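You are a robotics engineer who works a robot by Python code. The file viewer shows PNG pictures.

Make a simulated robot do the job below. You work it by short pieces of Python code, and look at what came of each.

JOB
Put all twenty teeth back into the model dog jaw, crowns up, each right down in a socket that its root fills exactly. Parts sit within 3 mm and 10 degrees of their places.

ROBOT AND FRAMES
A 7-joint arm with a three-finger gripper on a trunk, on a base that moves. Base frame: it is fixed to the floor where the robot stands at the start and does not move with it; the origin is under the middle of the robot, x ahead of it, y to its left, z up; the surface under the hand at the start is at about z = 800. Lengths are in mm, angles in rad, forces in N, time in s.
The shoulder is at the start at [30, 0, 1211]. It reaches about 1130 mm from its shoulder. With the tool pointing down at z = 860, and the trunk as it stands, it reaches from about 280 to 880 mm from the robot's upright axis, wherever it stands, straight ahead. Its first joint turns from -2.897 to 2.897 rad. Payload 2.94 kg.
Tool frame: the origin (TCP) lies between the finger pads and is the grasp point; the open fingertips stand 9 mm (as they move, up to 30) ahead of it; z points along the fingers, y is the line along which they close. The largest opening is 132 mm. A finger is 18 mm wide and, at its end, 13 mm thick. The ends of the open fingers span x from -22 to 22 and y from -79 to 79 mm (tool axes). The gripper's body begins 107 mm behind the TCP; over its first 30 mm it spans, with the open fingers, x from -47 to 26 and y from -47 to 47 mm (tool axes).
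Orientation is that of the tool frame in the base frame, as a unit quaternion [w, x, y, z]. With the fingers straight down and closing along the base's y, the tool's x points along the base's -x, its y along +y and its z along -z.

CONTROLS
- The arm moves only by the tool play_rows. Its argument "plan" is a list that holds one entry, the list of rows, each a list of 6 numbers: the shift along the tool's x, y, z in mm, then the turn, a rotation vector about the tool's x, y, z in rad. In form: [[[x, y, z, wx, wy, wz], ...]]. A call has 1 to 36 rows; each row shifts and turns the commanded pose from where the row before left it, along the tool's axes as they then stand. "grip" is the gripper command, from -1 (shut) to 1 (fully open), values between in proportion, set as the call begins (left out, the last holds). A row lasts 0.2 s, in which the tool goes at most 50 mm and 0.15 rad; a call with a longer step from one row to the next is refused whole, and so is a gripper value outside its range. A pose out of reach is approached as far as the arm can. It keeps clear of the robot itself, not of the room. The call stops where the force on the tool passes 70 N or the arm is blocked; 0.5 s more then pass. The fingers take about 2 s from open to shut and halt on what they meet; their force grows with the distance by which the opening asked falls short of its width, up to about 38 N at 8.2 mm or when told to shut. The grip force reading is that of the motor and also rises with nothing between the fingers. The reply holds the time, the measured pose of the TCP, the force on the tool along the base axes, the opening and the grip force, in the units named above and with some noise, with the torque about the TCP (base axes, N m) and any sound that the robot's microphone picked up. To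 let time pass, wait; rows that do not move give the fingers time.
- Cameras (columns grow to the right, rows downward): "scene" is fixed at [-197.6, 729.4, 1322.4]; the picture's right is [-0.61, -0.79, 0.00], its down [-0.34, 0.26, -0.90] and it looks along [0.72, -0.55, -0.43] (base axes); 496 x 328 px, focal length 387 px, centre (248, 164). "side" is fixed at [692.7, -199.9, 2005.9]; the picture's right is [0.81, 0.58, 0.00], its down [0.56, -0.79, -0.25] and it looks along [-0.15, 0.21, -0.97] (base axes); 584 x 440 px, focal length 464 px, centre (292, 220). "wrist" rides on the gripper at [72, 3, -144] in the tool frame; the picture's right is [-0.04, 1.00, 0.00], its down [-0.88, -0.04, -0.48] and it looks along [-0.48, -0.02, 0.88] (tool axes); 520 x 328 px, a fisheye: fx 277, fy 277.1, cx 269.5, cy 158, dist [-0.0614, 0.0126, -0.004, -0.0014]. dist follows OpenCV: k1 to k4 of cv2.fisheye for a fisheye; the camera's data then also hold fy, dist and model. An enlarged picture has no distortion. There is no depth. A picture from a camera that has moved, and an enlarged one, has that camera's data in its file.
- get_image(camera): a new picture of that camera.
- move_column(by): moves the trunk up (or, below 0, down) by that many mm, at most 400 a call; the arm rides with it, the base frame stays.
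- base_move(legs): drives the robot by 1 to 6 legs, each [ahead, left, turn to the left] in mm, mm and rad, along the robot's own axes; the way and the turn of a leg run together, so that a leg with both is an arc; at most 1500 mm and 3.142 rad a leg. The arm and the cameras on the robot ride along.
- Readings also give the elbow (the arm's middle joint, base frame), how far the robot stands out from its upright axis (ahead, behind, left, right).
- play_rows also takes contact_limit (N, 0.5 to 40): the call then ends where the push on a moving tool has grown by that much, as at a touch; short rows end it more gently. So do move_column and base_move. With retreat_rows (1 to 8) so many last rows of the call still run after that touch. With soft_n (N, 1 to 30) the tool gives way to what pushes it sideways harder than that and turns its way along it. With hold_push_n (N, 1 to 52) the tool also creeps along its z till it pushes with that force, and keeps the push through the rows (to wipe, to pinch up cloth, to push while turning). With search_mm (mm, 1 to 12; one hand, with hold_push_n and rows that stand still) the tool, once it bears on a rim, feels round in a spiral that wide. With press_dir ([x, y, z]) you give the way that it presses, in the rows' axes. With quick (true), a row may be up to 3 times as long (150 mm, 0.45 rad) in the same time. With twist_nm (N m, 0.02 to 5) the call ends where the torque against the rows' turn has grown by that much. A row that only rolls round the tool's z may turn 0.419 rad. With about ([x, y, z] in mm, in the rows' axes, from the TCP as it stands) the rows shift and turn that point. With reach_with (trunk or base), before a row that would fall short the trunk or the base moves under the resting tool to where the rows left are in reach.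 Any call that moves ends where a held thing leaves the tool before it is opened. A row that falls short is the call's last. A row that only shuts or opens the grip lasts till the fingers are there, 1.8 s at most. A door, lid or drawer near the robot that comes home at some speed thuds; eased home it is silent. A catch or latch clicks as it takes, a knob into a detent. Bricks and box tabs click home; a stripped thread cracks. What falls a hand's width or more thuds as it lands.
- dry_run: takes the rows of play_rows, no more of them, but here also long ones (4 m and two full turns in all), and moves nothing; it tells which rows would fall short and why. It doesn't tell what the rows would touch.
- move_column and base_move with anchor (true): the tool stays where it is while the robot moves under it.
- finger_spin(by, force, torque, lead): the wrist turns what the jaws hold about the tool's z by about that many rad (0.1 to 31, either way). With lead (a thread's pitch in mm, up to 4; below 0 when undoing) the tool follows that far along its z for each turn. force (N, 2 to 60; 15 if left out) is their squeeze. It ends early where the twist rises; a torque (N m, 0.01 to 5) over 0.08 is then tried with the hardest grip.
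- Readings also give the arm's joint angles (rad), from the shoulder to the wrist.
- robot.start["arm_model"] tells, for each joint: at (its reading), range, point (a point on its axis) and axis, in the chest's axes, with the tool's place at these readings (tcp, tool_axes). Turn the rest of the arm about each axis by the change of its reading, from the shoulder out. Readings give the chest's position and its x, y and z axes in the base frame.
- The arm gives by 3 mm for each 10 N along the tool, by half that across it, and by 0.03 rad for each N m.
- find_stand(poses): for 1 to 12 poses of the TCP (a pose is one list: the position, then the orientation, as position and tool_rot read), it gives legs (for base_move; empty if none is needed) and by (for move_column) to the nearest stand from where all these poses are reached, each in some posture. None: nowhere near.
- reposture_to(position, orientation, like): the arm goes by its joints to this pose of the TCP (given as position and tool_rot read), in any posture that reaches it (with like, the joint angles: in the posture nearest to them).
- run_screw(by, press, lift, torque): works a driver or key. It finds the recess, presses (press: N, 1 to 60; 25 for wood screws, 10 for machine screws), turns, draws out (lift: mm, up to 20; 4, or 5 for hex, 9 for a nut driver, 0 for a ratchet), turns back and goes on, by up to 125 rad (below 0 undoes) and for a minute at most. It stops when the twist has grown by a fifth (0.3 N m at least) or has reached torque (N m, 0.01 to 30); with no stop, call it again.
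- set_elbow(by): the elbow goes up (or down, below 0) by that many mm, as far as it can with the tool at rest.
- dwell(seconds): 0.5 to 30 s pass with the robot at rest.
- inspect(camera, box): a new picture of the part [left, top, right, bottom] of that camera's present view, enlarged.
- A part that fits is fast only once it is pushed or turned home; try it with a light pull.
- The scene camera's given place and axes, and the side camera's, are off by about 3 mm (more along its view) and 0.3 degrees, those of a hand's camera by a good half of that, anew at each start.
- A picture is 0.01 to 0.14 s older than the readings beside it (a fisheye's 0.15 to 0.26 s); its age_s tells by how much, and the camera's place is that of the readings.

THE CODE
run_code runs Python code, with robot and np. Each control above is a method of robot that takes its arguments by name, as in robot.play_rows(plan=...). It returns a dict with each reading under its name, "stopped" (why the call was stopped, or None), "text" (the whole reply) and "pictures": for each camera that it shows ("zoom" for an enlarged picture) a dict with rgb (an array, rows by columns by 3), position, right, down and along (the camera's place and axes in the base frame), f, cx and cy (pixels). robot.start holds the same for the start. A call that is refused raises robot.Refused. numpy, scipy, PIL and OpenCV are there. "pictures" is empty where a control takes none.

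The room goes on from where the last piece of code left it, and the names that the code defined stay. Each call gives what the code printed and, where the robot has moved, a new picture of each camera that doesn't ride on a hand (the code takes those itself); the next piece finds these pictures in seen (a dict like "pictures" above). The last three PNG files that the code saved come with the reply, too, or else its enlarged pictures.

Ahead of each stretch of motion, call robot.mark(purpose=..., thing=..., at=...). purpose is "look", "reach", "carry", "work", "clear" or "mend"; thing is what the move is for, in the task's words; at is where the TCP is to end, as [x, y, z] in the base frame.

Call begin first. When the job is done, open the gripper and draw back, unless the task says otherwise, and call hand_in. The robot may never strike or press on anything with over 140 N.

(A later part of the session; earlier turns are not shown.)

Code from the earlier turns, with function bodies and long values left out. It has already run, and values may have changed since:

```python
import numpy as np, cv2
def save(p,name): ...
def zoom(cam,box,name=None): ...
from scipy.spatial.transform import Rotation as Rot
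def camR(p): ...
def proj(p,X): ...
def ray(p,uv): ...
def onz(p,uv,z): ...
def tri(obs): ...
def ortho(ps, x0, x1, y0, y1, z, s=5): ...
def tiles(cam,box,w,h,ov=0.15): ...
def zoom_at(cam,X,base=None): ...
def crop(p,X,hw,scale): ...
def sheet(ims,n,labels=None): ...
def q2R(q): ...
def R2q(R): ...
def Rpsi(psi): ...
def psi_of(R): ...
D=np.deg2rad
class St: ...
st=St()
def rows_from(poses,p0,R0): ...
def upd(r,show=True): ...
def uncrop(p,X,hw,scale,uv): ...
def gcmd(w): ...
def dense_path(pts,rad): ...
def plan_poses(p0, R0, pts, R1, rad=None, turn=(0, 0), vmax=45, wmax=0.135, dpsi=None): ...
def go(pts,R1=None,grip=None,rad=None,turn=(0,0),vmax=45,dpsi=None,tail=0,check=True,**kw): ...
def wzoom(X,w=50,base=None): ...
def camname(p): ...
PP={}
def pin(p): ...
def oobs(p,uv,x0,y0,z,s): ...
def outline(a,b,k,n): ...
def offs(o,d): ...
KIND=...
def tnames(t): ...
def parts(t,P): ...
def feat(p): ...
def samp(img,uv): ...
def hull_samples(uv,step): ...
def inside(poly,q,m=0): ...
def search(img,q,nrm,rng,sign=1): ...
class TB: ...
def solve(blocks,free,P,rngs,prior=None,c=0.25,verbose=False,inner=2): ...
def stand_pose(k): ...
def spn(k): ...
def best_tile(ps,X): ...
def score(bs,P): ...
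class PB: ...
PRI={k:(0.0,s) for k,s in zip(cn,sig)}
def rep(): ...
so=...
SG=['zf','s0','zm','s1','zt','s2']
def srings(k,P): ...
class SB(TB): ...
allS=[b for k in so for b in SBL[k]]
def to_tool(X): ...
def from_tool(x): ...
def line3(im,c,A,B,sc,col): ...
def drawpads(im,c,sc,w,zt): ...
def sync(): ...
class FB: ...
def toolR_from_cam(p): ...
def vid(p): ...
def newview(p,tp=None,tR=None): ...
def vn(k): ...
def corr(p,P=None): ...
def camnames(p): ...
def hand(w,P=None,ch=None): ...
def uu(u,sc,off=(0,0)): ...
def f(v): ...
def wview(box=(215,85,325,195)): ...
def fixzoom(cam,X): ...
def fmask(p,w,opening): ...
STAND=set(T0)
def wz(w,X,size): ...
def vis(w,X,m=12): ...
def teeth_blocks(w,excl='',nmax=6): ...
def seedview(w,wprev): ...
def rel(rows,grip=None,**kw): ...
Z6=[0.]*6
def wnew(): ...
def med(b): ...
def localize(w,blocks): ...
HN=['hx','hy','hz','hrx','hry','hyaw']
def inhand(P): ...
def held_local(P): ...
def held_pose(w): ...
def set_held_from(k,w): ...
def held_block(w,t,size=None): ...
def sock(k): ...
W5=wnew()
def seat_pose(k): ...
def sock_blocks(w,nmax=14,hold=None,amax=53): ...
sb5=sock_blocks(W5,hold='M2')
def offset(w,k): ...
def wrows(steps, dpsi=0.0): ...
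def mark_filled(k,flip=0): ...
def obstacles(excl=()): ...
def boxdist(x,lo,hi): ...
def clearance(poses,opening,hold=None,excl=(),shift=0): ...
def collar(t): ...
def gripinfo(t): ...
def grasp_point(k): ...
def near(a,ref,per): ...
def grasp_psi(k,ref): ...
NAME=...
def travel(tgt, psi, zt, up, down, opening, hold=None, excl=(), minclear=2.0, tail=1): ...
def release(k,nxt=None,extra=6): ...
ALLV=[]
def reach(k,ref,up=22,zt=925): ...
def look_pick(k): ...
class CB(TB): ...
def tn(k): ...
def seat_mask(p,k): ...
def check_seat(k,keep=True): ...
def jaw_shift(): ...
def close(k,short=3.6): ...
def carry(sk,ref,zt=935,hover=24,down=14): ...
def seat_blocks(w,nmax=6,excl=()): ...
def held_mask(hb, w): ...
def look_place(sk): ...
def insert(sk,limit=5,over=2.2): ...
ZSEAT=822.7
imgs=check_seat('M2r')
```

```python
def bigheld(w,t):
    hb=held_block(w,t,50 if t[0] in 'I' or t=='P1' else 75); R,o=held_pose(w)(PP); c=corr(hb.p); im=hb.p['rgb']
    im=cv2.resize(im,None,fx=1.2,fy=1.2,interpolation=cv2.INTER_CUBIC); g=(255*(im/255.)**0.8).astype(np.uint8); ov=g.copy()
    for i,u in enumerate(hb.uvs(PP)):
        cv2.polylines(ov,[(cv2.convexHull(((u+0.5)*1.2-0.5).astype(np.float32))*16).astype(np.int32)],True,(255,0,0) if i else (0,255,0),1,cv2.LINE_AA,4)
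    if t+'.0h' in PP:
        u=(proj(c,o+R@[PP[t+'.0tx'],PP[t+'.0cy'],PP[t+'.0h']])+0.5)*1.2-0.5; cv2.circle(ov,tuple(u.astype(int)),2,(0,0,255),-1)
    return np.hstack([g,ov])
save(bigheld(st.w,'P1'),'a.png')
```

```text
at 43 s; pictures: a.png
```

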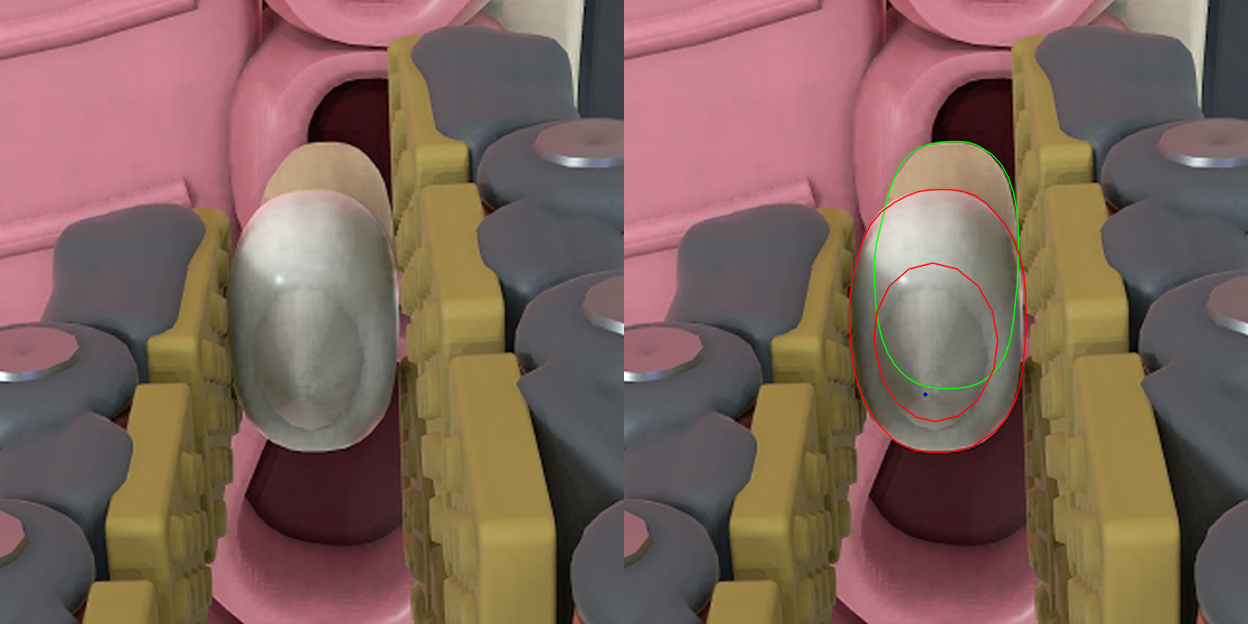

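```python
def upright_rot(Rt,dpsi,thr=1.5):
    z=Rt[:,2]; ax=np.cross(z,[0,0,1.]); a=np.linalg.norm(ax)
    Rc=Rot.from_rotvec(ax/a*np.arcsin(a)) if np.rad2deg(a)>thr else Rot.identity()
    return Rot.from_rotvec([0,0,D(dpsi) if abs(dpsi)>1.0 else 0.0])*Rc
def first_row(dz):
    # row that sets the root over the socket, upright, dz lower
    R,o=hand(st.w); Rt,ot=held_pose(st.w)(PP); Rc=upright_rot(Rt,st.dpsi)
    dp=np.array([st.d[0],st.d[1],-dz])+(ot-o)-Rc.apply(ot-o)
    return st.cp+dp,Rc*st.cR
sync(); p1,R1=first_row(3.5)
poses=[(p1,R1),(p1+[0,0,-3],R1)]
r=rel(rows_from(poses,st.cp,st.cR)+[Z6,Z6]); st.img=[]
look_place('P1l'); save(sheet(st.img,2),'a.png')
```

```text
t 44.0 p [ 713.3 -298.4  885.7] psi -8.99 z-axis [ 0.0067 -0.0687] F [0.6, -1.0, -0.1] open 13.4 gf 14.4 stop None
['P3l', 'P2l', 'P1l', 'Cl', 'P3r', 'P2r', 'I3l', 'P1r', 'P4r', 'Cr'] []
view [-0.21 -1.77  0.47  1.81 -1.82 -1.07] hand [ 713.05 -300.75  885.79] -reading [-0.25 -2.35  0.09] psi -9.08 zax [ 0.0063 -0.0656] [(93, 0.09), (65, 0.05), (15, 0.03), (30, 0.08), (74, 0.02), (47, 0.02), (15, 0.06), (25, 0.03), (128, 0.09), (55, 0.07)]
in hand {'hx': 0.27, 'hy': -0.24, 'hz': 25.49, 'hrx': -3.91, 'hry': 1.53, 'hyaw': 179.64} (46, 0.07)
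root bottom [ 712.72 -302.49  839.86] to socket [  0.96  -1.54 -18.56] tilt deg [ 0.53 -0.35] dyaw -0.32
at 44 s; pictures: scene, side, a.png
```

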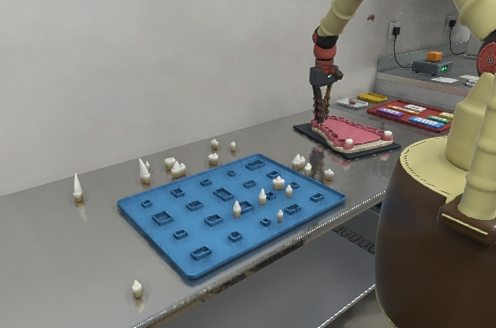

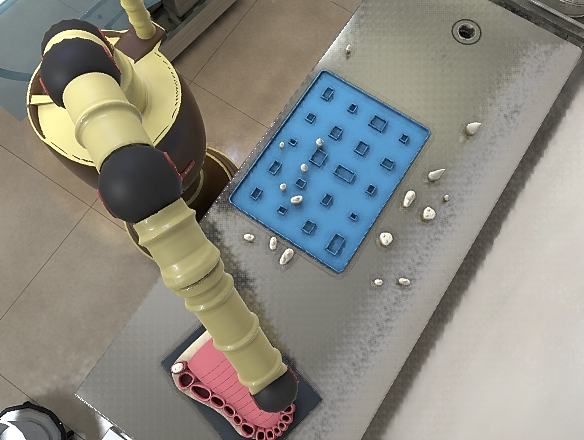

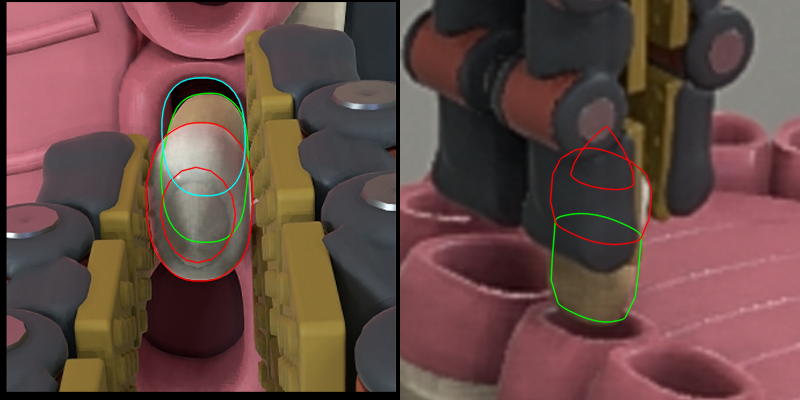

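```python
def shrink(v,s=0.6):
    v=np.array(v,float); n=np.linalg.norm(v); return v*max(n-s,0.5*n)/max(n,1e-9)
def insert(sk,limit=5,over=2.2):
    st.d[:2]=shrink(st.d[:2]); d=st.d.copy(); sync(); p0=st.p.copy(); H=-d[2]
    first=float(np.clip(H-14.5-4.5,0.5,4)); rest=H-first-2.0; n=int(np.ceil(rest/3.6))
    p1,R1=first_row(first); poses=[(p1,R1)]
    for dz in [rest/n]*n+[1.6,1.0,0.9,over-1.5,0]: poses.append((poses[-1][0]-[0,0,dz],R1))
    rows=rows_from(poses,st.cp,st.cR); r=robot.play_rows(plan=[rows],contact_limit=limit); r['stopped']=r['stopped'] and r['stopped'][:18]; upd(r); sync()
    dz=st.p[2]-p0[2]; print('went',(st.p-p0).round(1),'wanted',d.round(1),'rows',len(rows))
    return look_in(sk,dz+H)
def look_in(sk,left2=0.0):
    w=wnew(); sb=sock_blocks(w,hold=sk[:-1]); sb.pop(sk,None); cb=seat_blocks(w)
    seedview(w,st.w); R,o=localize(w,list(sb.values())+list(cb.values()))
    hb=held_block(w,sk[:-1]); hb.__class__=CB; held_mask(hb,w); P=dict(PP)
    solve([hb],['hx','hy','hyaw'],P,[2,1.5,1,0.7],{'hyaw':(PP['hyaw'],2)}); print('in hand now',{n:round(float(P[n]-PP[n]),2) for n in ('hx','hy','hyaw')},med(hb))
    Rt,ot=held_pose(w)(P); print('root bottom - seat',(ot-np.r_[sock(sk)[:2],ZSEAT]).round(2))
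    sc=zoom_at('scene',sock(sk)+[0,0,25]); st.img=[hb.draw(P,200,26),TB(sc,sk[:-1],held_pose(w),HN).draw(P,200,35)]; st.w=w
    st.left=ot[2]-ZSEAT; st.left2=left2
    return abs(st.left2)<1.8 and st.left<1.5 and abs(P['hx']-PP['hx'])<1.0
print(insert('P1l')); save(sheet(st.img,2),'a.png')
```

```text
t 46.3 p [ 713.6 -302.2  868.9] psi -8.99 z-axis [ 0.0067 -0.0687] F [1.3, -1.0, 4.3] open 13.4 gf 14.3 stop None
went [  0.3  -3.8 -16.8] wanted [  0.6  -1.  -17.2] rows 11
view [ 0.18 -0.25 -0.82  2.09 -1.93 -0.69] hand [ 713.42 -301.83  868.27] -reading [-0.18  0.37 -0.63] psi -9.04 zax [ 0.0076 -0.0677] [(92, 0.11), (61, 0.06), (47, 0.08), (69, 0.03), (42, 0.04), (14, 0.06), (20, 0.02), (125, 0.09), (50, 0.06)]
in hand now {'hx': -0.02, 'hy': 0.01, 'hyaw': 0.25} (32, 0.07)
root bottom - seat [-0.5   0.38 -0.35]
True
at 46 s; pictures: scene, side, a.png
```

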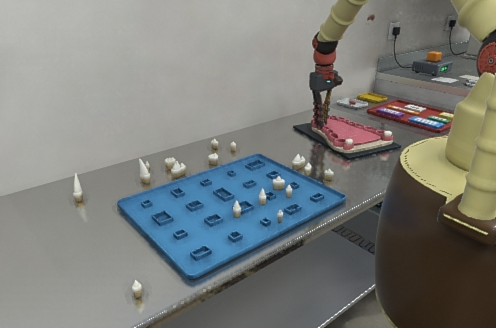

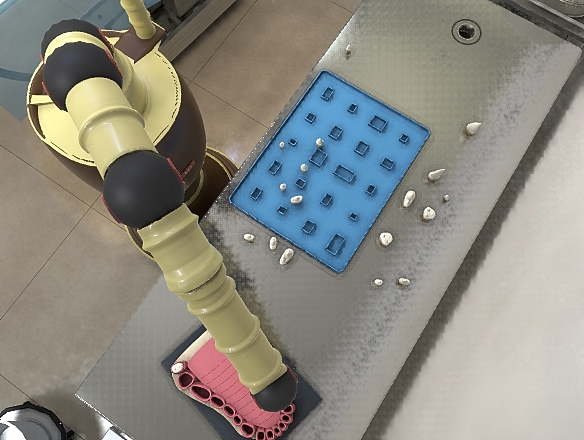

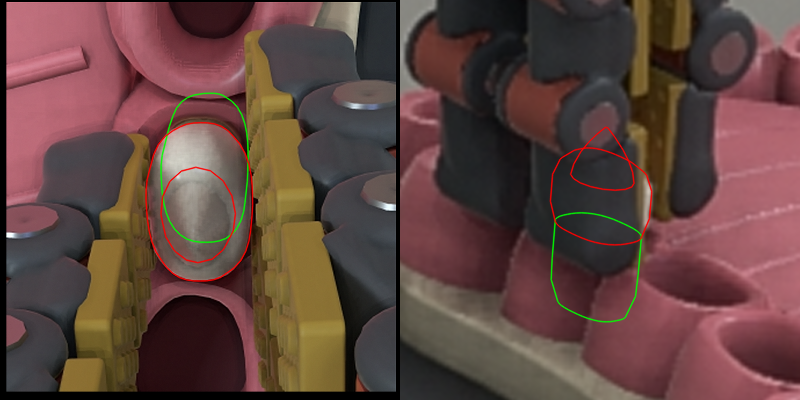

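```python
release('P1l','S'); st.held=None
reach('S',20); imgs=check_seat('P1l'); jaw_shift(); save(sheet(st.img+imgs,3),'a.png')
```

```text
t 47.6 p [ 713.5 -302.4  868.6] psi -8.87 z-axis [ 0.0049 -0.0666] F [-0.3, -0.2, 0.4] open 25.5 gf 0.0 stop None
clearance {'P1l': 4.2, 'S': 6.0, 'T': 29.8}
t 51.4 p [787.1  48.  844.3] psi 28.71 z-axis [ 0.0059 -0.0068] F [-0.2, 0.0, 0.3] open 25.5 gf 0.1 stop None
  rows 14 err [ 0.6   1.44 -2.76] q7 -0.433
view [-0.1  -0.92 -0.46  0.74 -0.86  0.65] hand [787.23  47.53 844.39] -reading [ 0.13 -0.47  0.09] psi 28.65 zax [ 0.0045 -0.005 ] [(67, 0.11), (97, 0.1), (159, 0.08), (116, 0.17), (105, 0.08)]
map shift of S [-0.07, -0.07, -1.5] (68, 0.11)
to go (tool) [ 1.83 -2.24 -2.83] dpsi -1.14
seat P1l dx -0.1 dy 0.2 z 822.6 dyaw 0.1 tilt -0.5 -0.1 [63, 45]
jaw shift -0.06 0.09 [104, 127, 83, 86, 85, 107]
at 51 s; pictures: scene, side, a.png
```

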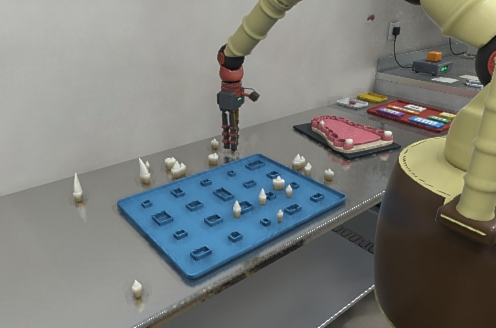

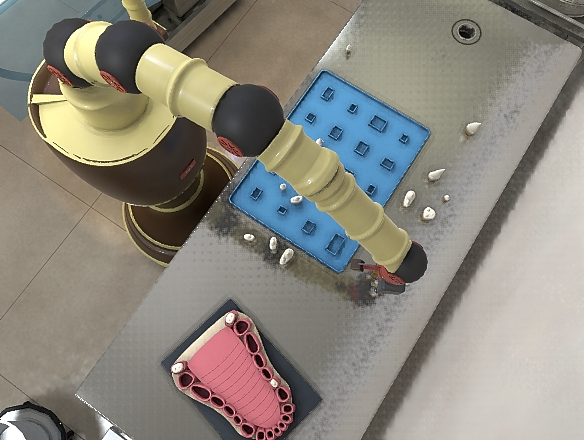

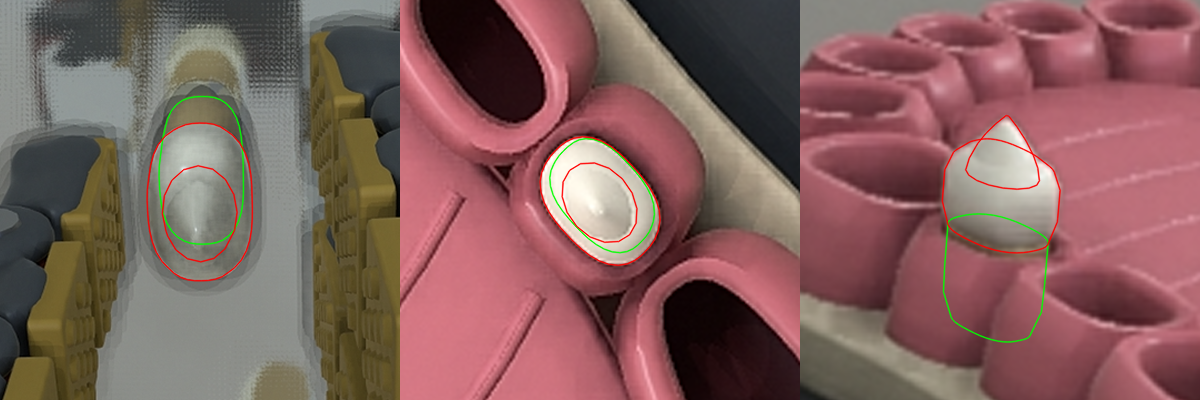

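```python
def center(k,tol=(1.2,0.8,1.2),n=2):
    for i in range(n):
        d=st.d.copy()
        if (np.abs(d)<np.array(tol)*(1 if i==0 else 1.4)).all() and abs(st.dpsi)<3: return
        d[:2]=shrink(d[:2],0.5); dp=-D(st.dpsi) if abs(st.dpsi)>1.5 else 0.0
        print('center by',d.round(2)); rel([[d[0],d[1],d[2],0,0,dp],Z6,Z6]); look_pick(k)
def close(k,short=3.2):
    t=KIND[k]; w=gripinfo(t)[1]-short
    r=rel([Z6]*3,grip=w)
    wv=wnew(); tb=teeth_blocks(wv,excl=k)
    # the arm has not moved: keep the last view's place, refined if there are landmarks
    seedview(wv,st.w)
    if sum(len(b.match(PP,3) or b.W)>40 for b in tb.values())>=3: localize(wv,list(tb.values()))
    set_held_from(k,st.w); hz=PP['hz']; hb=held_block(wv,t)
    st.pr={'hz':(hz,0.3),'hrx':(0,4),'hry':(0,4)}
    solve([hb],HN,PP,[2.5,1.5,1,0.7],st.pr); print('in hand',{n:round(float(PP[n]),2) for n in HN},med(hb))
    st.img=[hb.draw(PP,200,26)]; st.held=k; st.w=wv
    assert r['grasp_force']>4,'no grip'
    STAND.discard(k)
    assert abs(PP['hrx'])<6 and abs(PP['hry'])<6 and abs(PP['hx'])<12
def travel(tgt,psi,zt,up,down,opening,hold=None,excl=(),minclear=2.0,tail=1,Rc=None):
    sync(); t=np.array(tgt)-st.off; cur=near(np.rad2deg(psi_of(st.R)),st.psi,360); R1=Rpsi(D(psi)) if Rc is None else Rc*Rpsi(D(psi))
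    pts=[np.r_[st.p[:2],zt],np.r_[t[:2],zt],t]; rad=[(zt-st.p[2]-up,70),(70,zt-t[2]-down)]
    poses=plan_poses(st.cp,st.cR,pts,R1,rad,(up+5,down+8),dpsi=D(psi-cur))
    cl=clearance([(st.cp,st.cR)]+poses,opening,hold,excl,st.off); print('clearance',cl)
    assert not cl or min(cl.values())>minclear,cl
    (pa,Ra),(pb,Rb)=poses[-2],poses[-1]
    if np.linalg.norm(pb-pa)>9: poses.insert(-1,(pb+(pa-pb)*0.3,Rb))
    rows=rows_from(poses,st.cp,st.cR)+[Z6]*tail; assert len(rows)<=36,len(rows)
    tx=robot.dry_run(plan=[rows])['text']; assert 'every row is in reach' in tx,tx
    r=robot.play_rows(plan=[rows]); upd(r); st.cp,st.cR=poses[-1]; st.psi=psi
    print('  rows',len(rows),'err',(st.p-st.cp).round(2),'q7',r['joint angles'][6])
    if r['stopped']: print(r['text']); raise RuntimeError('stopped')
    return r
def carry(sk,ref,zt=935,hover=22,down=14,minclear=0.3):
    t=sk[:-1]; per=360 if t in('M1','P4','C') else 180
    Rt,ot=held_local(PP); Rw=Rpsi(0).as_matrix()@Rt; y0=np.rad2deg(np.arctan2(Rw[1,0],Rw[0,0]))
    psi=near(PP[sk+'_yaw']-y0,ref,per); S=sock(sk); S[2]=ZSEAT
    Rc=upright_rot(Rpsi(D(psi)).as_matrix()@Rt,0.0); R1=Rc*Rpsi(D(psi))
    tgt=S-R1.apply(ot); print('psi',round(psi,1),'tcp',tgt.round(1),'seated clearance',clearance([(tgt+[0,0,15],R1),(tgt,R1)],st.r['opening']))
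    robot.mark(purpose='carry',thing=NAME[t]+' to its socket',at=[float(v) for v in tgt])
    travel(tgt+[0,0,hover],psi,zt,25,down,st.r['opening'],hold=t,minclear=minclear,tail=2,Rc=Rc)
    return look_place(sk)
center('S'); close('S'); carry('P1r',0); save(sheet(st.img,3),'a.png')
```

```text
center by [ 1.51 -1.85 -2.83]
t 52.0 p [786.1  44.2 845.8] psi 28.71 z-axis [ 0.0059 -0.0068] F [-0.2, 0.9, 0.0] open 25.5 gf 0.0 stop None
view [ 0.19 -1.08 -0.21  0.56 -1.19 -0.71] hand [786.66  43.49 846.74] -reading [ 0.56 -0.71  0.94] psi 28.63 zax [ 0.0036 -0.0049] [(71, 0.09), (78, 0.09), (156, 0.08), (121, 0.17), (102, 0.09)]
map shift of S [-0.02, -0.04, 0.24] (72, 0.09)
to go (tool) [-0.57  1.03 -0.49] dpsi -0.89
t 53.2 p [785.9  44.3 845.8] psi 28.71 z-axis [ 0.0044 -0.0092] F [0.0, 0.5, 0.3] open 13.2 gf 12.2 stop None
view [-0.01 -1.02 -0.32  0.63 -1.31 -0.92] hand [786.47  43.45 846.95] -reading [ 0.57 -0.85  1.15] psi 28.63 zax [ 0.0022 -0.0059] [(49, 0.08), (162, 0.08), (122, 0.17), (105, 0.08)]
in hand {'hx': -0.43, 'hy': -0.13, 'hz': 25.77, 'hrx': -1.67, 'hry': 0.28, 'hyaw': 180.04} (47, 0.06)
psi -13.3 tcp [ 691.  -418.4  869. ] seated clearance {}
clearance {'T': 30.7, 'P1l': 33.3}
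t 57.4 p [ 691.7 -415.7  890.4] psi -13.22 z-axis [ 0.0012 -0.0243] F [-0.1, 0.2, -0.8] open 13.2 gf 12.3 stop None
  rows 17 err [ 1.09  1.83 -0.02] q7 -0.311
['P3r', 'P2r', 'P1r', 'Cr', 'P3l', 'P2l', 'Cl'] ['P1l']
view [-0.93 -1.46  0.38  0.98 -0.08 -0.91] hand [ 692.72 -417.33  889.29] -reading [ 1.02 -1.63 -1.11] psi -13.32 zax [ 0.0005 -0.0219] [(91, 0.05), (67, 0.04), (25, 0.04), (18, 0.08), (84, 0.06), (56, 0.08), (61, 0.1), (70, 0.15)]
in hand {'hx': -0.39, 'hy': -0.14, 'hz': 25.78, 'hrx': -1.77, 'hry': 1.03, 'hyaw': 179.98} (49, 0.06)
root bottom [ 692.88 -417.87  843.02] to socket [ -1.55  -1.56 -21.72] tilt deg [ 0.56 -0.71] dyaw 0.05
at 57 s; pictures: scene, side, a.png
```

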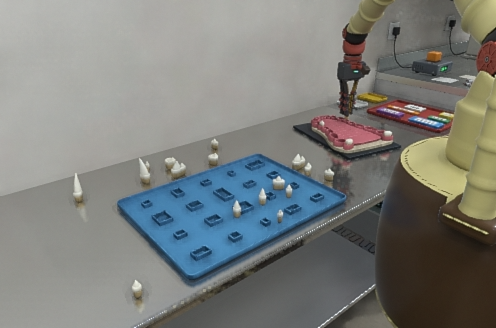

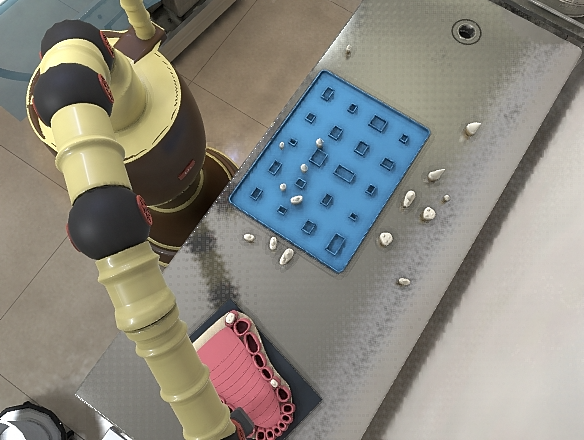

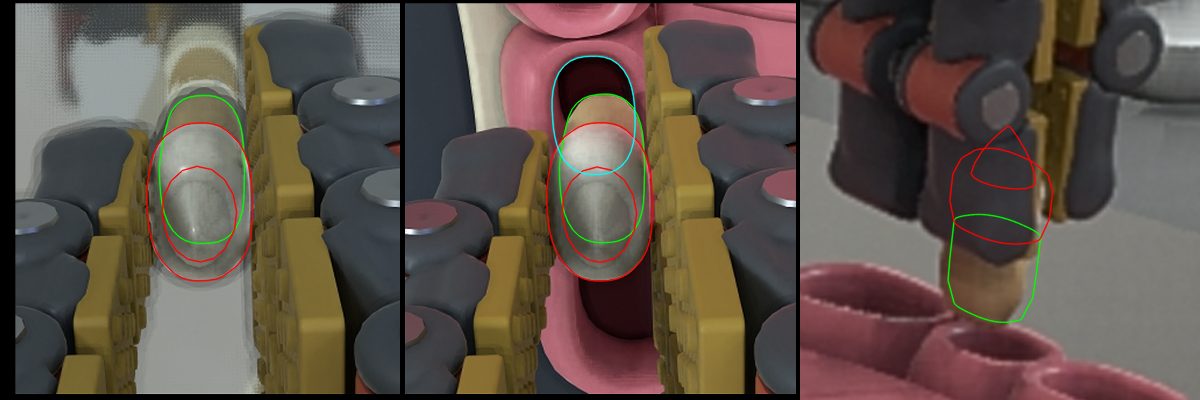

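```python
def refine_map():
    bl=[]; vs=[]
    for w,bs in ALLV:
        b2=[b for b in bs.values() if isinstance(b,SB)]
        if b2: bl+=b2; vs+=vn(w['vid'])
    old={n:PP[n] for k in so for n in spn(k)}; pr=dict(PRI)
    for b in bl: b.w=0.5
    for n in ('zf','zm'): pr[n]=(PP[n],0.05 if n=='zm' else 0.5)
    solve(bl+allS,list(old)+vs+SG[:4],PP,[1.0,0.7,0.6],pr,inner=1,verbose=True)
    print({k:round(float(PP[k]),2) for k in SG[:4]}); print({k:[round(float(PP[n]-old[n]),1) for n in spn(k)] for k in so})
ALLV.append((W5,sb5)); refine_map()
st.img=[]; look_place('P1r')
sc=zoom_at('scene',sock('P1r')+[0,0,30]); im=TB(sc,'P1',held_pose(st.w),HN).draw(PP,300,35)
c=corr(sc); Rr,oo=held_pose(st.w)(PP); X=oo+Rr@[0,0,20]; mm=((X-c['position'])@c['along'])/c['f']; s_=300/(35/mm); u0=proj(c,X)
for k in ('P1r','Cr','P2r'): cv2.polylines(im,[(((proj(c,srings(k,PP)[2])-u0)*s_+300)*16).astype(np.int32)],True,(0,255,255),1,cv2.LINE_AA,4)
save(im,'a.png')
```

```text
1.0 median 0.062 step 0.558
0.7 median 0.058 step 0.406
0.6 median 0.057 step 0.121
{'zf': 821.36, 's0': 0.56, 'zm': 835.85, 's1': 0.45}
{'M2r': [-0.0, 0.0, -0.1], 'M1r': [-0.0, 0.0, -0.4], 'P4r': [-0.0, -0.0, 0.1], 'P3r': [-0.0, -0.0, 0.1], 'P2r': [-0.0, -0.0, 0.0], 'P1r': [-0.0, -0.0, 0.1], 'Cr': [0.0, -0.0, -0.1], 'I3r': [0.0, -0.0, -1.0], 'I2r': [-0.0, -0.0, -0.0], 'I1r': [-0.0, -0.0, -0.3], 'M2l': [-0.0, -0.1, -0.1], 'M1l': [-0.0, -0.0, 0.5], 'P4l': [-0.0, 0.0, -0.1], 'P3l': [0.0, 0.0, 0.1], 'P2l': [0.0, 0.1, -0.0], 'P1l': [0.0, -0.0, -0.1], 'Cl': [-0.0, -0.1, 0.1], 'I3l': [0.0, -0.0, 0.0], 'I2l': [0.0, -0.0, 0.0], 'I1l': [0.0, -0.0, 0.1]}
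['P3r', 'P2r', 'P1r', 'Cr', 'P3l', 'P2l', 'Cl'] ['P1l']
view [-0.96 -1.34  0.45  0.32 -0.19 -1.01] hand [ 692.76 -417.36  889.24] -reading [ 1.06 -1.66 -1.16] psi -13.32 zax [-0.0001 -0.0215] [(91, 0.04), (67, 0.03), (23, 0.01), (19, 0.08), (82, 0.03), (56, 0.05), (60, 0.07), (70, 0.14)]
in hand {'hx': -0.41, 'hy': -0.14, 'hz': 25.79, 'hrx': -1.77, 'hry': 1.29, 'hyaw': 179.99} (49, 0.06)
root bottom [ 692.82 -417.87  842.97] to socket [ -1.49  -1.58 -21.6 ] tilt deg [ 0.85 -0.79] dyaw 0.16
at 57 s; pictures: a.png
```

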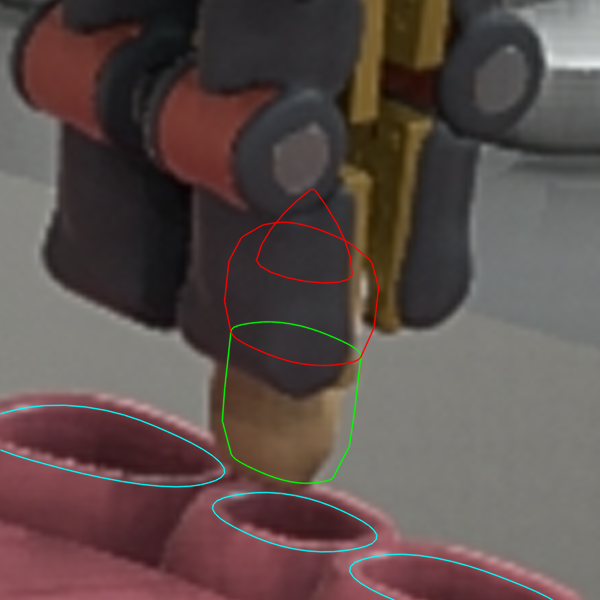

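```python
upd(robot.dwell(seconds=0.5)); st.img=[]; look_place('P1r'); save(sheet(st.img,2),'a.png')
```

```text
t 57.9 p [ 691.8 -416.1  890.2] psi -13.21 z-axis [-0.0005 -0.0221] F [-0.4, -0.2, -0.5] open 13.2 gf 12.1 stop None
['P3r', 'P2r', 'P1r', 'Cr', 'P3l', 'P2l', 'Cl'] ['P1l']
view [ 0.64 -0.97  0.01  0.68 -0.38 -0.98] hand [ 693.41 -416.15  889.45] -reading [ 1.61 -0.05 -0.75] psi -13.31 zax [-0.0001 -0.021 ] [(92, 0.04), (66, 0.03), (26, 0.03), (20, 0.06), (83, 0.04), (57, 0.04), (60, 0.07), (70, 0.12)]
in hand {'hx': -0.42, 'hy': -0.15, 'hz': 25.79, 'hrx': -1.68, 'hry': 1.31, 'hyaw': 179.93} (49, 0.07)
root bottom [ 693.45 -416.67  843.18] to socket [ -2.13  -2.78 -21.81] tilt deg [ 0.9  -0.74] dyaw 0.20
at 58 s; pictures: scene, side, a.png
```

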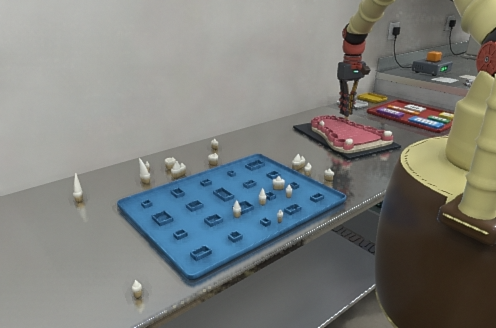

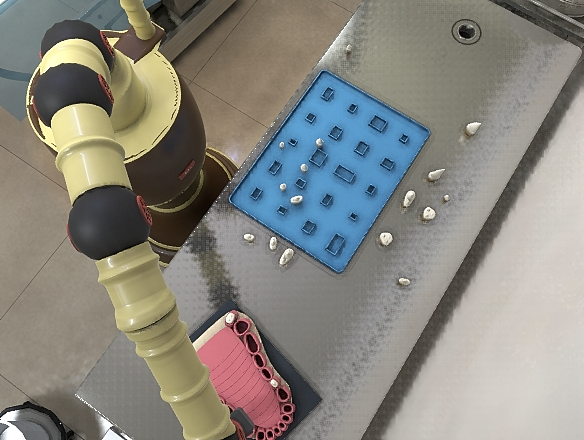

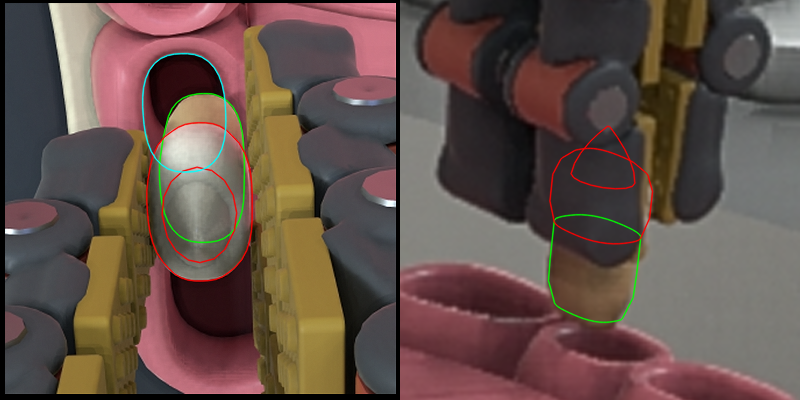

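```python
def quick_loc(hold):
    w=wnew(); seedview(w,st.w); sb=sock_blocks(w,hold=hold,nmax=8); solve(list(sb.values()),vn(w['vid']),PP,[3,2,1,0.7],PRI,inner=1); R,o=hand(w)
    print('t',st.r['t'],'age',w['age_s'],'hand',o.round(2),'tip',(o+R@[0,0,46]).round(2),'reading',st.p,'chest',st.r['chest position'],'cam',w['position']); return w
for i in range(4):
    upd(robot.dwell(seconds=0.5),False); quick_loc('P1')
```

```text
t 58.4 age 0.205 hand [ 693.36 -416.11  889.52] tip [ 693.32 -417.07  843.53] reading [ 691.8 -416.   890.1] chest [7.0, -3.4, 1209.8] cam [ 623.6 -393.4 1032.3]
t 59.0 age 0.18 hand [ 693.34 -416.12  889.52] tip [ 693.31 -417.07  843.53] reading [ 691.8 -416.   890.1] chest [7.0, -3.4, 1209.8] cam [ 623.6 -393.4 1032.3]
t 59.5 age 0.188 hand [ 693.35 -416.12  889.54] tip [ 693.32 -417.07  843.55] reading [ 691.8 -416.   890.1] chest [7.0, -3.4, 1209.8] cam [ 623.6 -393.4 1032.3]
t 60.0 age 0.197 hand [ 693.35 -416.12  889.53] tip [ 693.32 -417.07  843.54] reading [ 691.8 -416.   890.1] chest [7.0, -3.4, 1209.8] cam [ 623.6 -393.4 1032.3]
at 60 s; pictures: scene, side, 529_zoom.png, 530_zoom.png, 531_zoom.png
```

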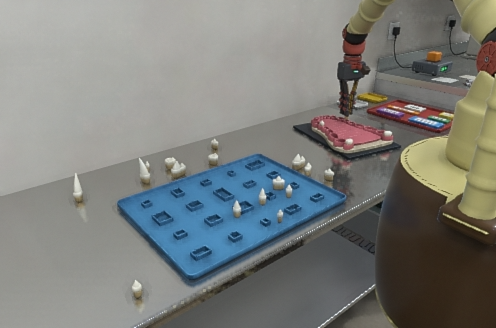

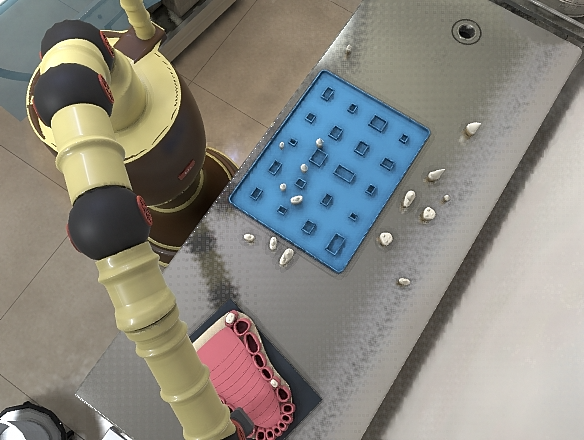

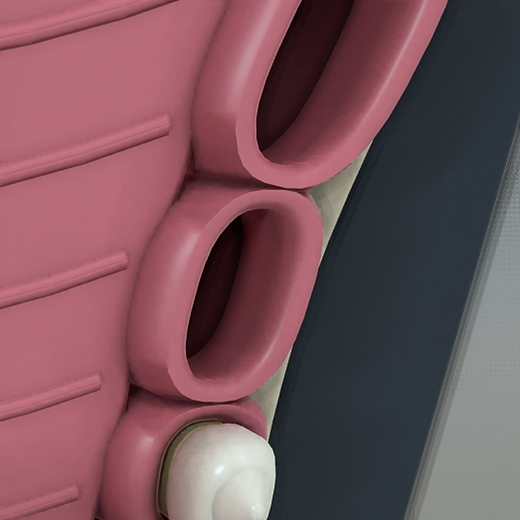

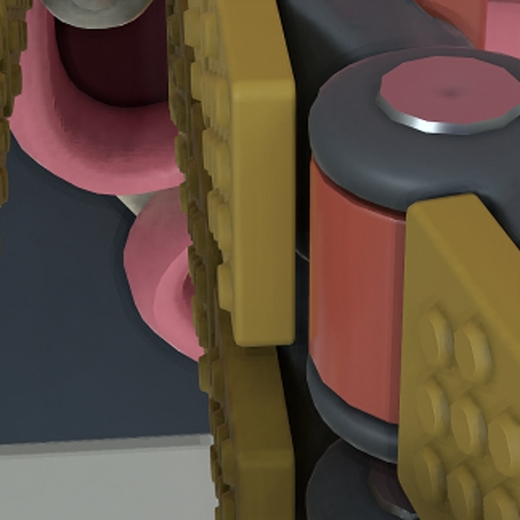

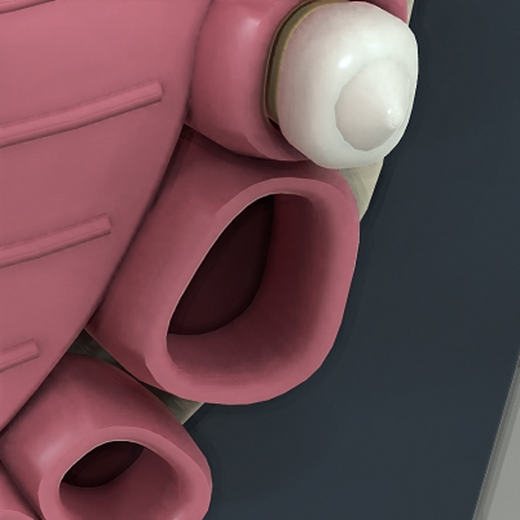

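```python
_look_pick,_look_place=look_pick,look_place
def settle(): upd(robot.dwell(seconds=0.5),False)
def look_pick(k): settle(); return _look_pick(k)
def look_place(sk): settle(); return _look_place(sk)
_shrink=shrink
def shrink(v,s=0.25): return _shrink(v,min(s,0.25))
st.img=[]; _look_place('P1r')
ok=insert('P1r'); print(ok); save(sheet(st.img,2),'a.png')
```

```text
['P3r', 'P2r', 'P1r', 'Cr', 'P3l', 'P2l', 'Cl'] ['P1l']
view [ 0.64 -1.03 -0.11  0.8  -0.41 -1.04] hand [ 693.31 -416.11  889.54] -reading [ 1.51 -0.11 -0.56] psi -13.31 zax [-0.     -0.0209] [(91, 0.04), (66, 0.03), (26, 0.03), (20, 0.06), (83, 0.03), (57, 0.05), (60, 0.07), (70, 0.12)]
in hand {'hx': -0.42, 'hy': -0.15, 'hz': 25.79, 'hrx': -1.62, 'hry': 1.29, 'hyaw': 179.92} (49, 0.06)
root bottom [ 693.37 -416.65  843.26] to socket [ -2.05  -2.8  -21.9 ] tilt deg [ 0.89 -0.68] dyaw 0.22
t 62.9 p [ 690.4 -419.1  868.3] psi -13.21 z-axis [-0.0005 -0.0221] F [0.3, 0.8, -0.4] open 13.2 gf 12.1 stop stopped in row 11:
went [ -1.4  -3.1 -21.8] wanted [ -1.9  -2.6 -20.6] rows 11
view [ 0.85  0.07 -0.91 -0.08 -0.82  1.27] hand [ 691.3  -419.03  868.81] -reading [0.9  0.07 0.51] psi -13.31 zax [-0.0017 -0.0194] [(91, 0.04), (65, 0.03), (36, 0.07), (78, 0.04), (52, 0.05), (57, 0.07), (65, 0.11)]
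in hand now {'hx': -0.01, 'hy': 0.02, 'hyaw': -0.12} (31, 0.07)
root bottom - seat [-0.02 -0.04 -0.17]
True
at 63 s; pictures: scene, side, a.png
```

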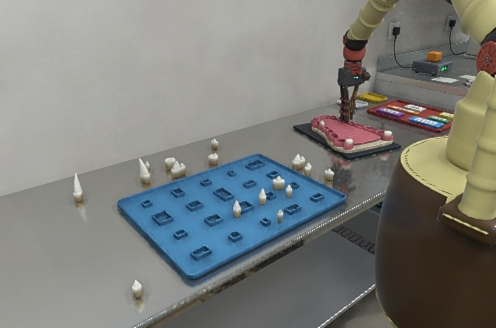

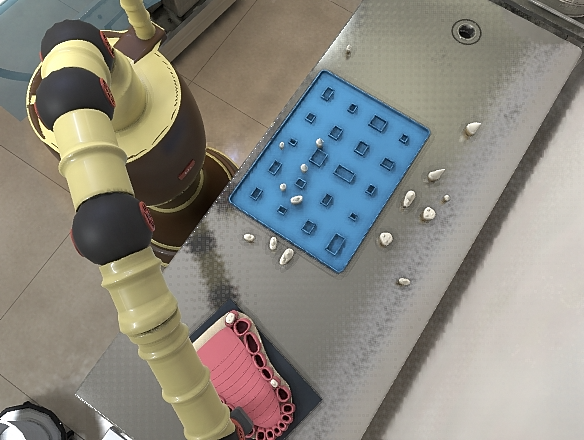

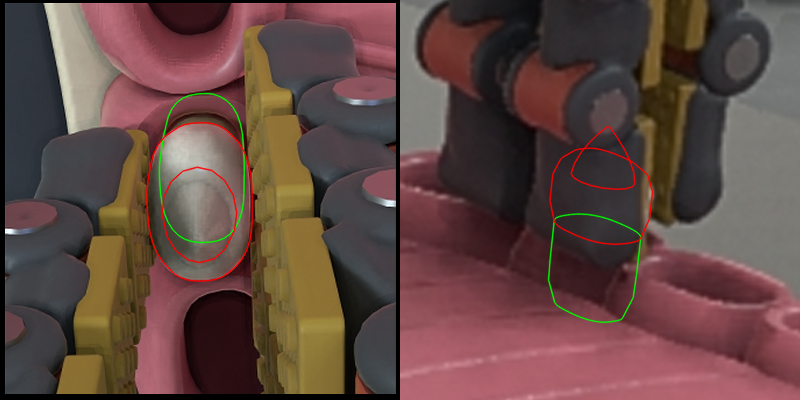

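```python
release('P1r','I'); st.held=None
reach('I',8); imgs=check_seat('P1r'); jaw_shift(); center('I',(0.9,0.8,1.2)); save(sheet(st.img+imgs,3),'a.png')
```

```text
t 63.6 p [ 690.8 -419.6  868.3] psi -13.21 z-axis [-0.0005 -0.0221] F [-0.4, 0.1, 0.0] open 25.7 gf 0.0 stop None
clearance {'P1r': 5.3, 'I': 5.8, 'M2l': 50.8, 'D': 51.7}
t 68.7 p [364.1 207.2 851.5] psi 8.60 z-axis [ 0.0002 -0.002 ] F [-0.1, 0.5, 0.3] open 25.7 gf 0.0 stop None
  rows 21 err [-2.21  1.16 -0.32] q7 0.4
view [-1.09  0.51  0.04  1.21 -1.7   0.06] hand [366.96 205.09 852.99] -reading [ 2.46 -2.11  0.99] psi 8.53 zax [-0.0027 -0.0013] [(61, 0.08), (76, 0.08), (0, None), (61, 0.09), (0, None), (168, 0.1), (247, 0.11)]
map shift of I [0.04, 0.0, -0.42] (61, 0.07)
to go (tool) [-0.84  0.41  1.81] dpsi -0.54
seat P1r dx 0.3 dy 0.0 z 822.4 dyaw -1.3 tilt -0.1 -0.0 [65, 45]
jaw shift -0.05 0.08 [104, 128, 83, 87, 85, 108]
center by [-0.62  0.3   1.81]
t 69.9 p [365.8 207.8 851. ] psi 8.60 z-axis [ 0.0002 -0.002 ] F [-0.2, 0.4, 0.3] open 25.7 gf 0.0 stop None
view [-1.41  0.84  1.33 -0.01 -1.87  0.37] hand [367.68 205.19 851.37] -reading [ 1.78 -2.71  0.27] psi 8.51 zax [-0.0007 -0.0002] [(62, 0.08), (78, 0.08), (0, None), (64, 0.09), (0, None), (171, 0.09), (251, 0.1)]
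map shift of I [-0.01, 0.01, -0.11] (62, 0.08)
to go (tool) [-0.09  0.42  0.19] dpsi -0.63
at 70 s; pictures: scene, side, a.png
```

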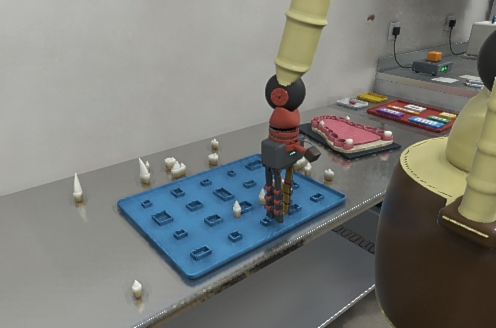

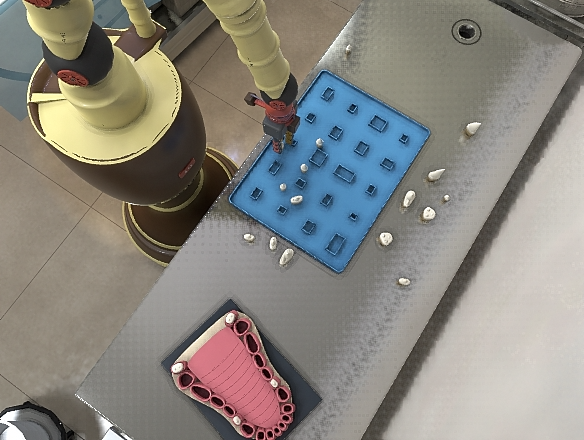

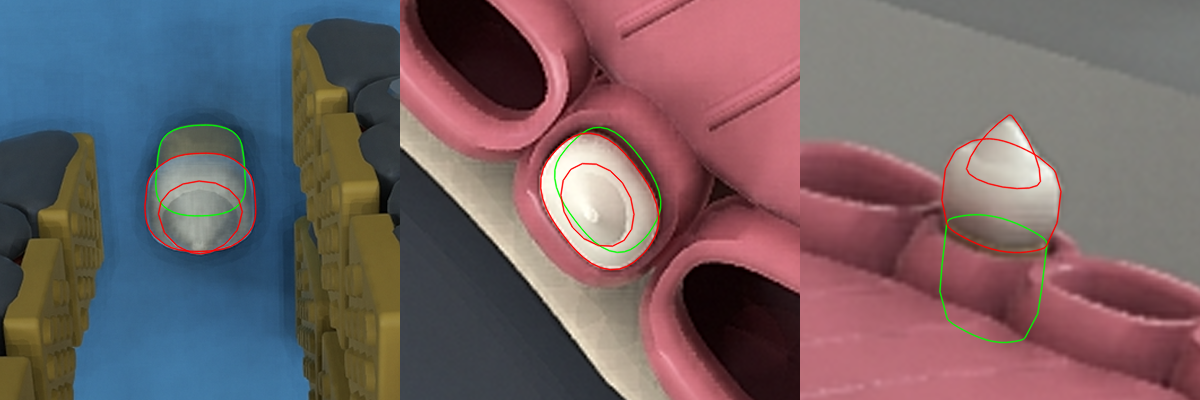

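```python
close('I',short=3.9); save(bigheld(st.w,'I1'),'a.png'); zoom_at('scene',[368,205,825]); save(zoom_at('scene',[368,205,825]),'b.png')
```

```text
t 71.8 p [366.2 208.  851.5] psi 8.60 z-axis [-0.0017 -0.0041] F [-0.6, -0.1, -1.0] open 12.4 gf 5.3 stop None
view [-1.48  0.86  1.11 -0.15 -2.13  0.7 ] hand [367.84 205.31 851.88] -reading [ 1.64 -2.69  0.38] psi 8.53 zax [-0.0018 -0.001 ] [(45, 0.07), (0, None), (64, 0.09), (0, None), (167, 0.09), (254, 0.12)]
in hand {'hx': 0.06, 'hy': 0.48, 'hz': 26.49, 'hrx': 0.12, 'hry': 0.84, 'hyaw': -90.97} (33, 0.03)
at 72 s; pictures: scene, side, a.png, b.png
```

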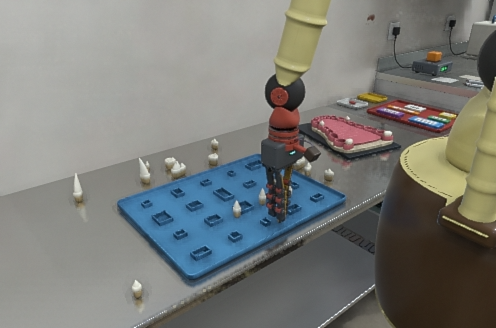

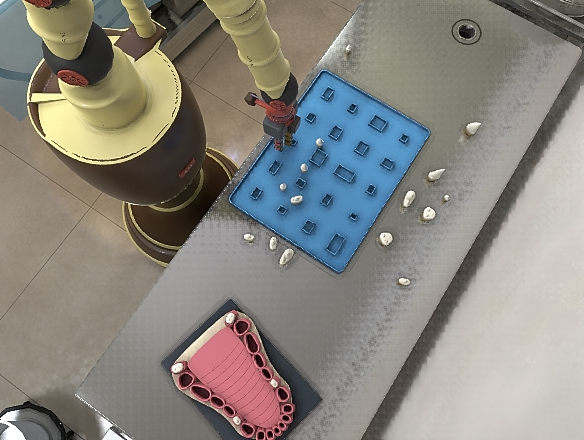

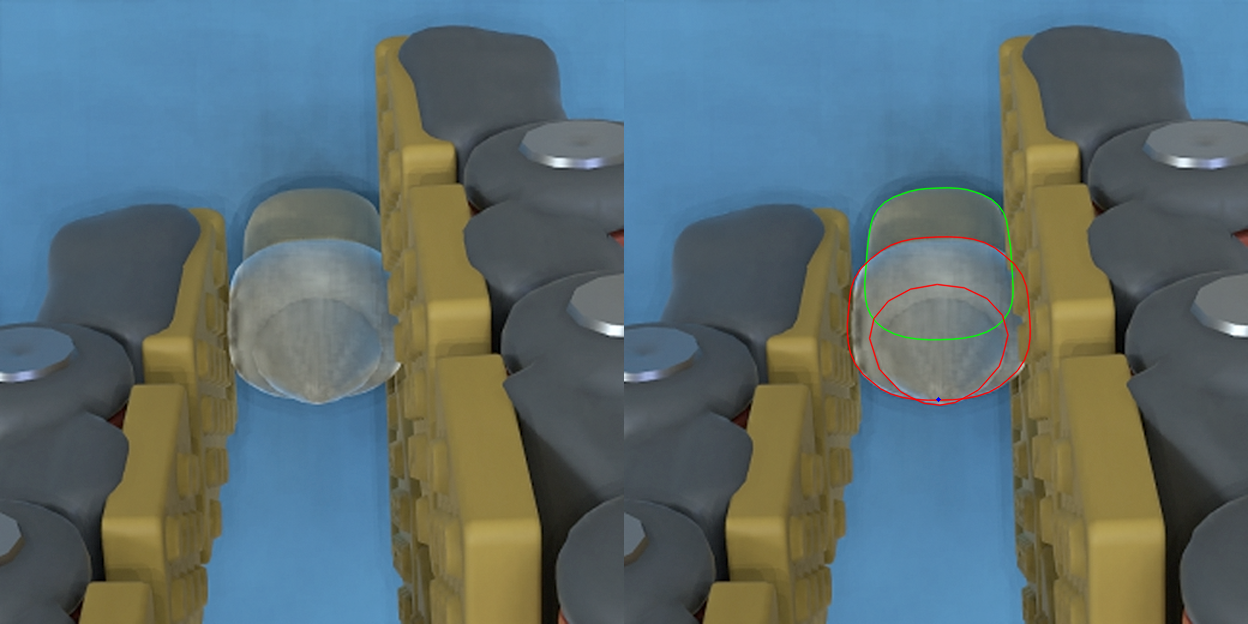

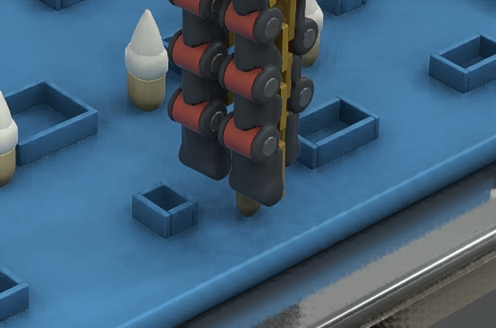

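```python
carry('I1l',-94); save(sheet(st.img,3),'a.png'); save(st.w,'b.png')
```

```text
psi -93.7 tcp [ 782.6 -369.5  869.7] seated clearance {'P1l': 63.4}
clearance {'P1l': 35.0, 'C': 40.5, 'D': 45.7, 'B': 51.8}
t 77.1 p [ 780.2 -370.4  888.2] psi -94.05 z-axis [0.0003 0.0085] F [0.1, 1.2, 0.7] open 12.4 gf 5.5 stop None
  rows 22 err [-0.51 -2.92 -3.27] q7 1.171
['I3l', 'Cl', 'I2l', 'I1l', 'I2r', 'P2l', 'P3l', 'P2r', 'P4l', 'P3r', 'M1l'] ['P1l', 'M2r']
view [-0.17 -0.55  0.28  2.1  -2.63 -1.15] hand [ 779.67 -370.8   888.85] -reading [-0.73 -0.1   0.55] psi -94.03 zax [0.0039 0.0097] [(56, 0.04), (83, 0.08), (43, 0.04), (16, 0.04), (23, 0.04), (62, 0.04), (78, 0.04), (40, 0.03), (117, 0.14), (54, 0.05), (66, 0.13), (69, 0.14), (104, 0.35)]
in hand {'hx': 0.04, 'hy': 0.51, 'hz': 26.5, 'hrx': 0.2, 'hry': 1.12, 'hyaw': -90.83} (34, 0.06)
root bottom [ 780.32 -369.93  841.87] to socket [  2.7   0.8 -20.5] tilt deg [-0.11 -1.68] dyaw 0.14
at 78 s; pictures: scene, side, a.png, b.png
```

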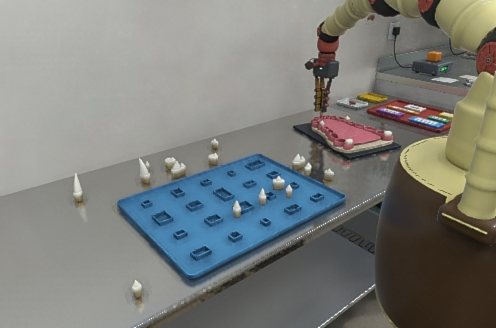

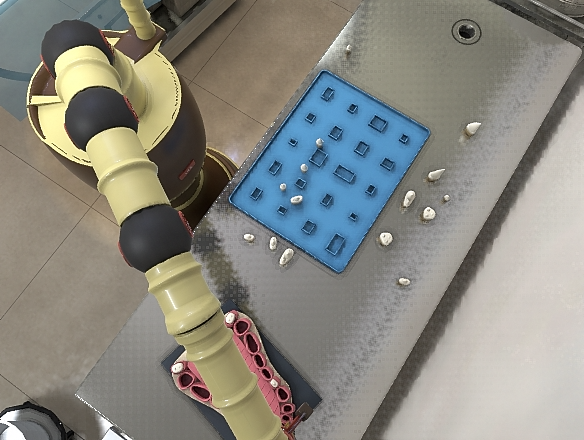

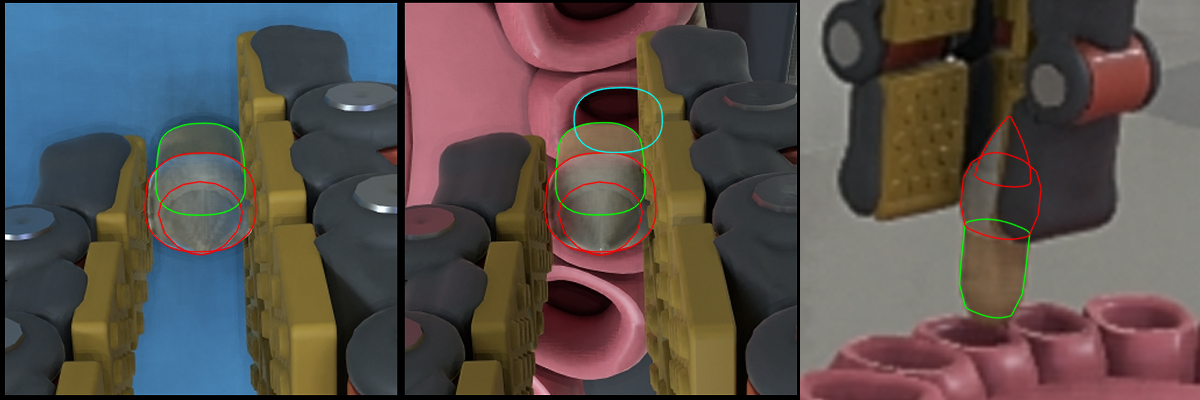

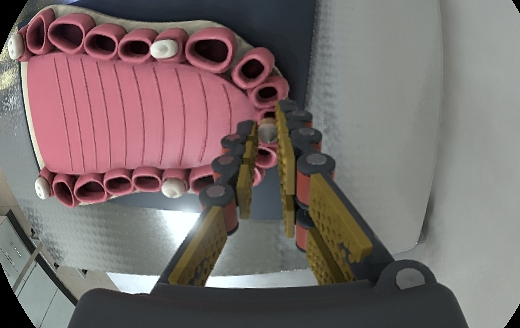

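```python
ok=insert('I1l',limit=3.5); print(ok); save(sheet(st.img,2),'a.png')
```

```text
t 80.2 p [ 783.1 -367.7  869.6] psi -93.97 z-axis [-0.0036 -0.0225] F [-0.3, 0.3, 1.3] open 12.4 gf 5.6 stop stopped in row 10:
went [  2.7   3.  -18.7] wanted [  2.5   0.7 -19.2] rows 11
view [ 1.38 -0.66  0.28  1.38 -1.53  0.01] hand [ 782.88 -368.34  870.05] -reading [-0.22 -0.64  0.45] psi -94.03 zax [-0.0006 -0.0258] [(54, 0.04), (81, 0.08), (39, 0.02), (13, 0.04), (59, 0.05), (14, 0.04), (73, 0.04), (30, 0.03), (98, 0.2), (47, 0.04), (70, 0.18), (106, 0.42)]
in hand now {'hx': -0.01, 'hy': 0.01, 'hyaw': 0.07} (18, 0.05)
root bottom - seat [ 0.3  -0.01  0.36]
True
at 80 s; pictures: scene, side, a.png
```

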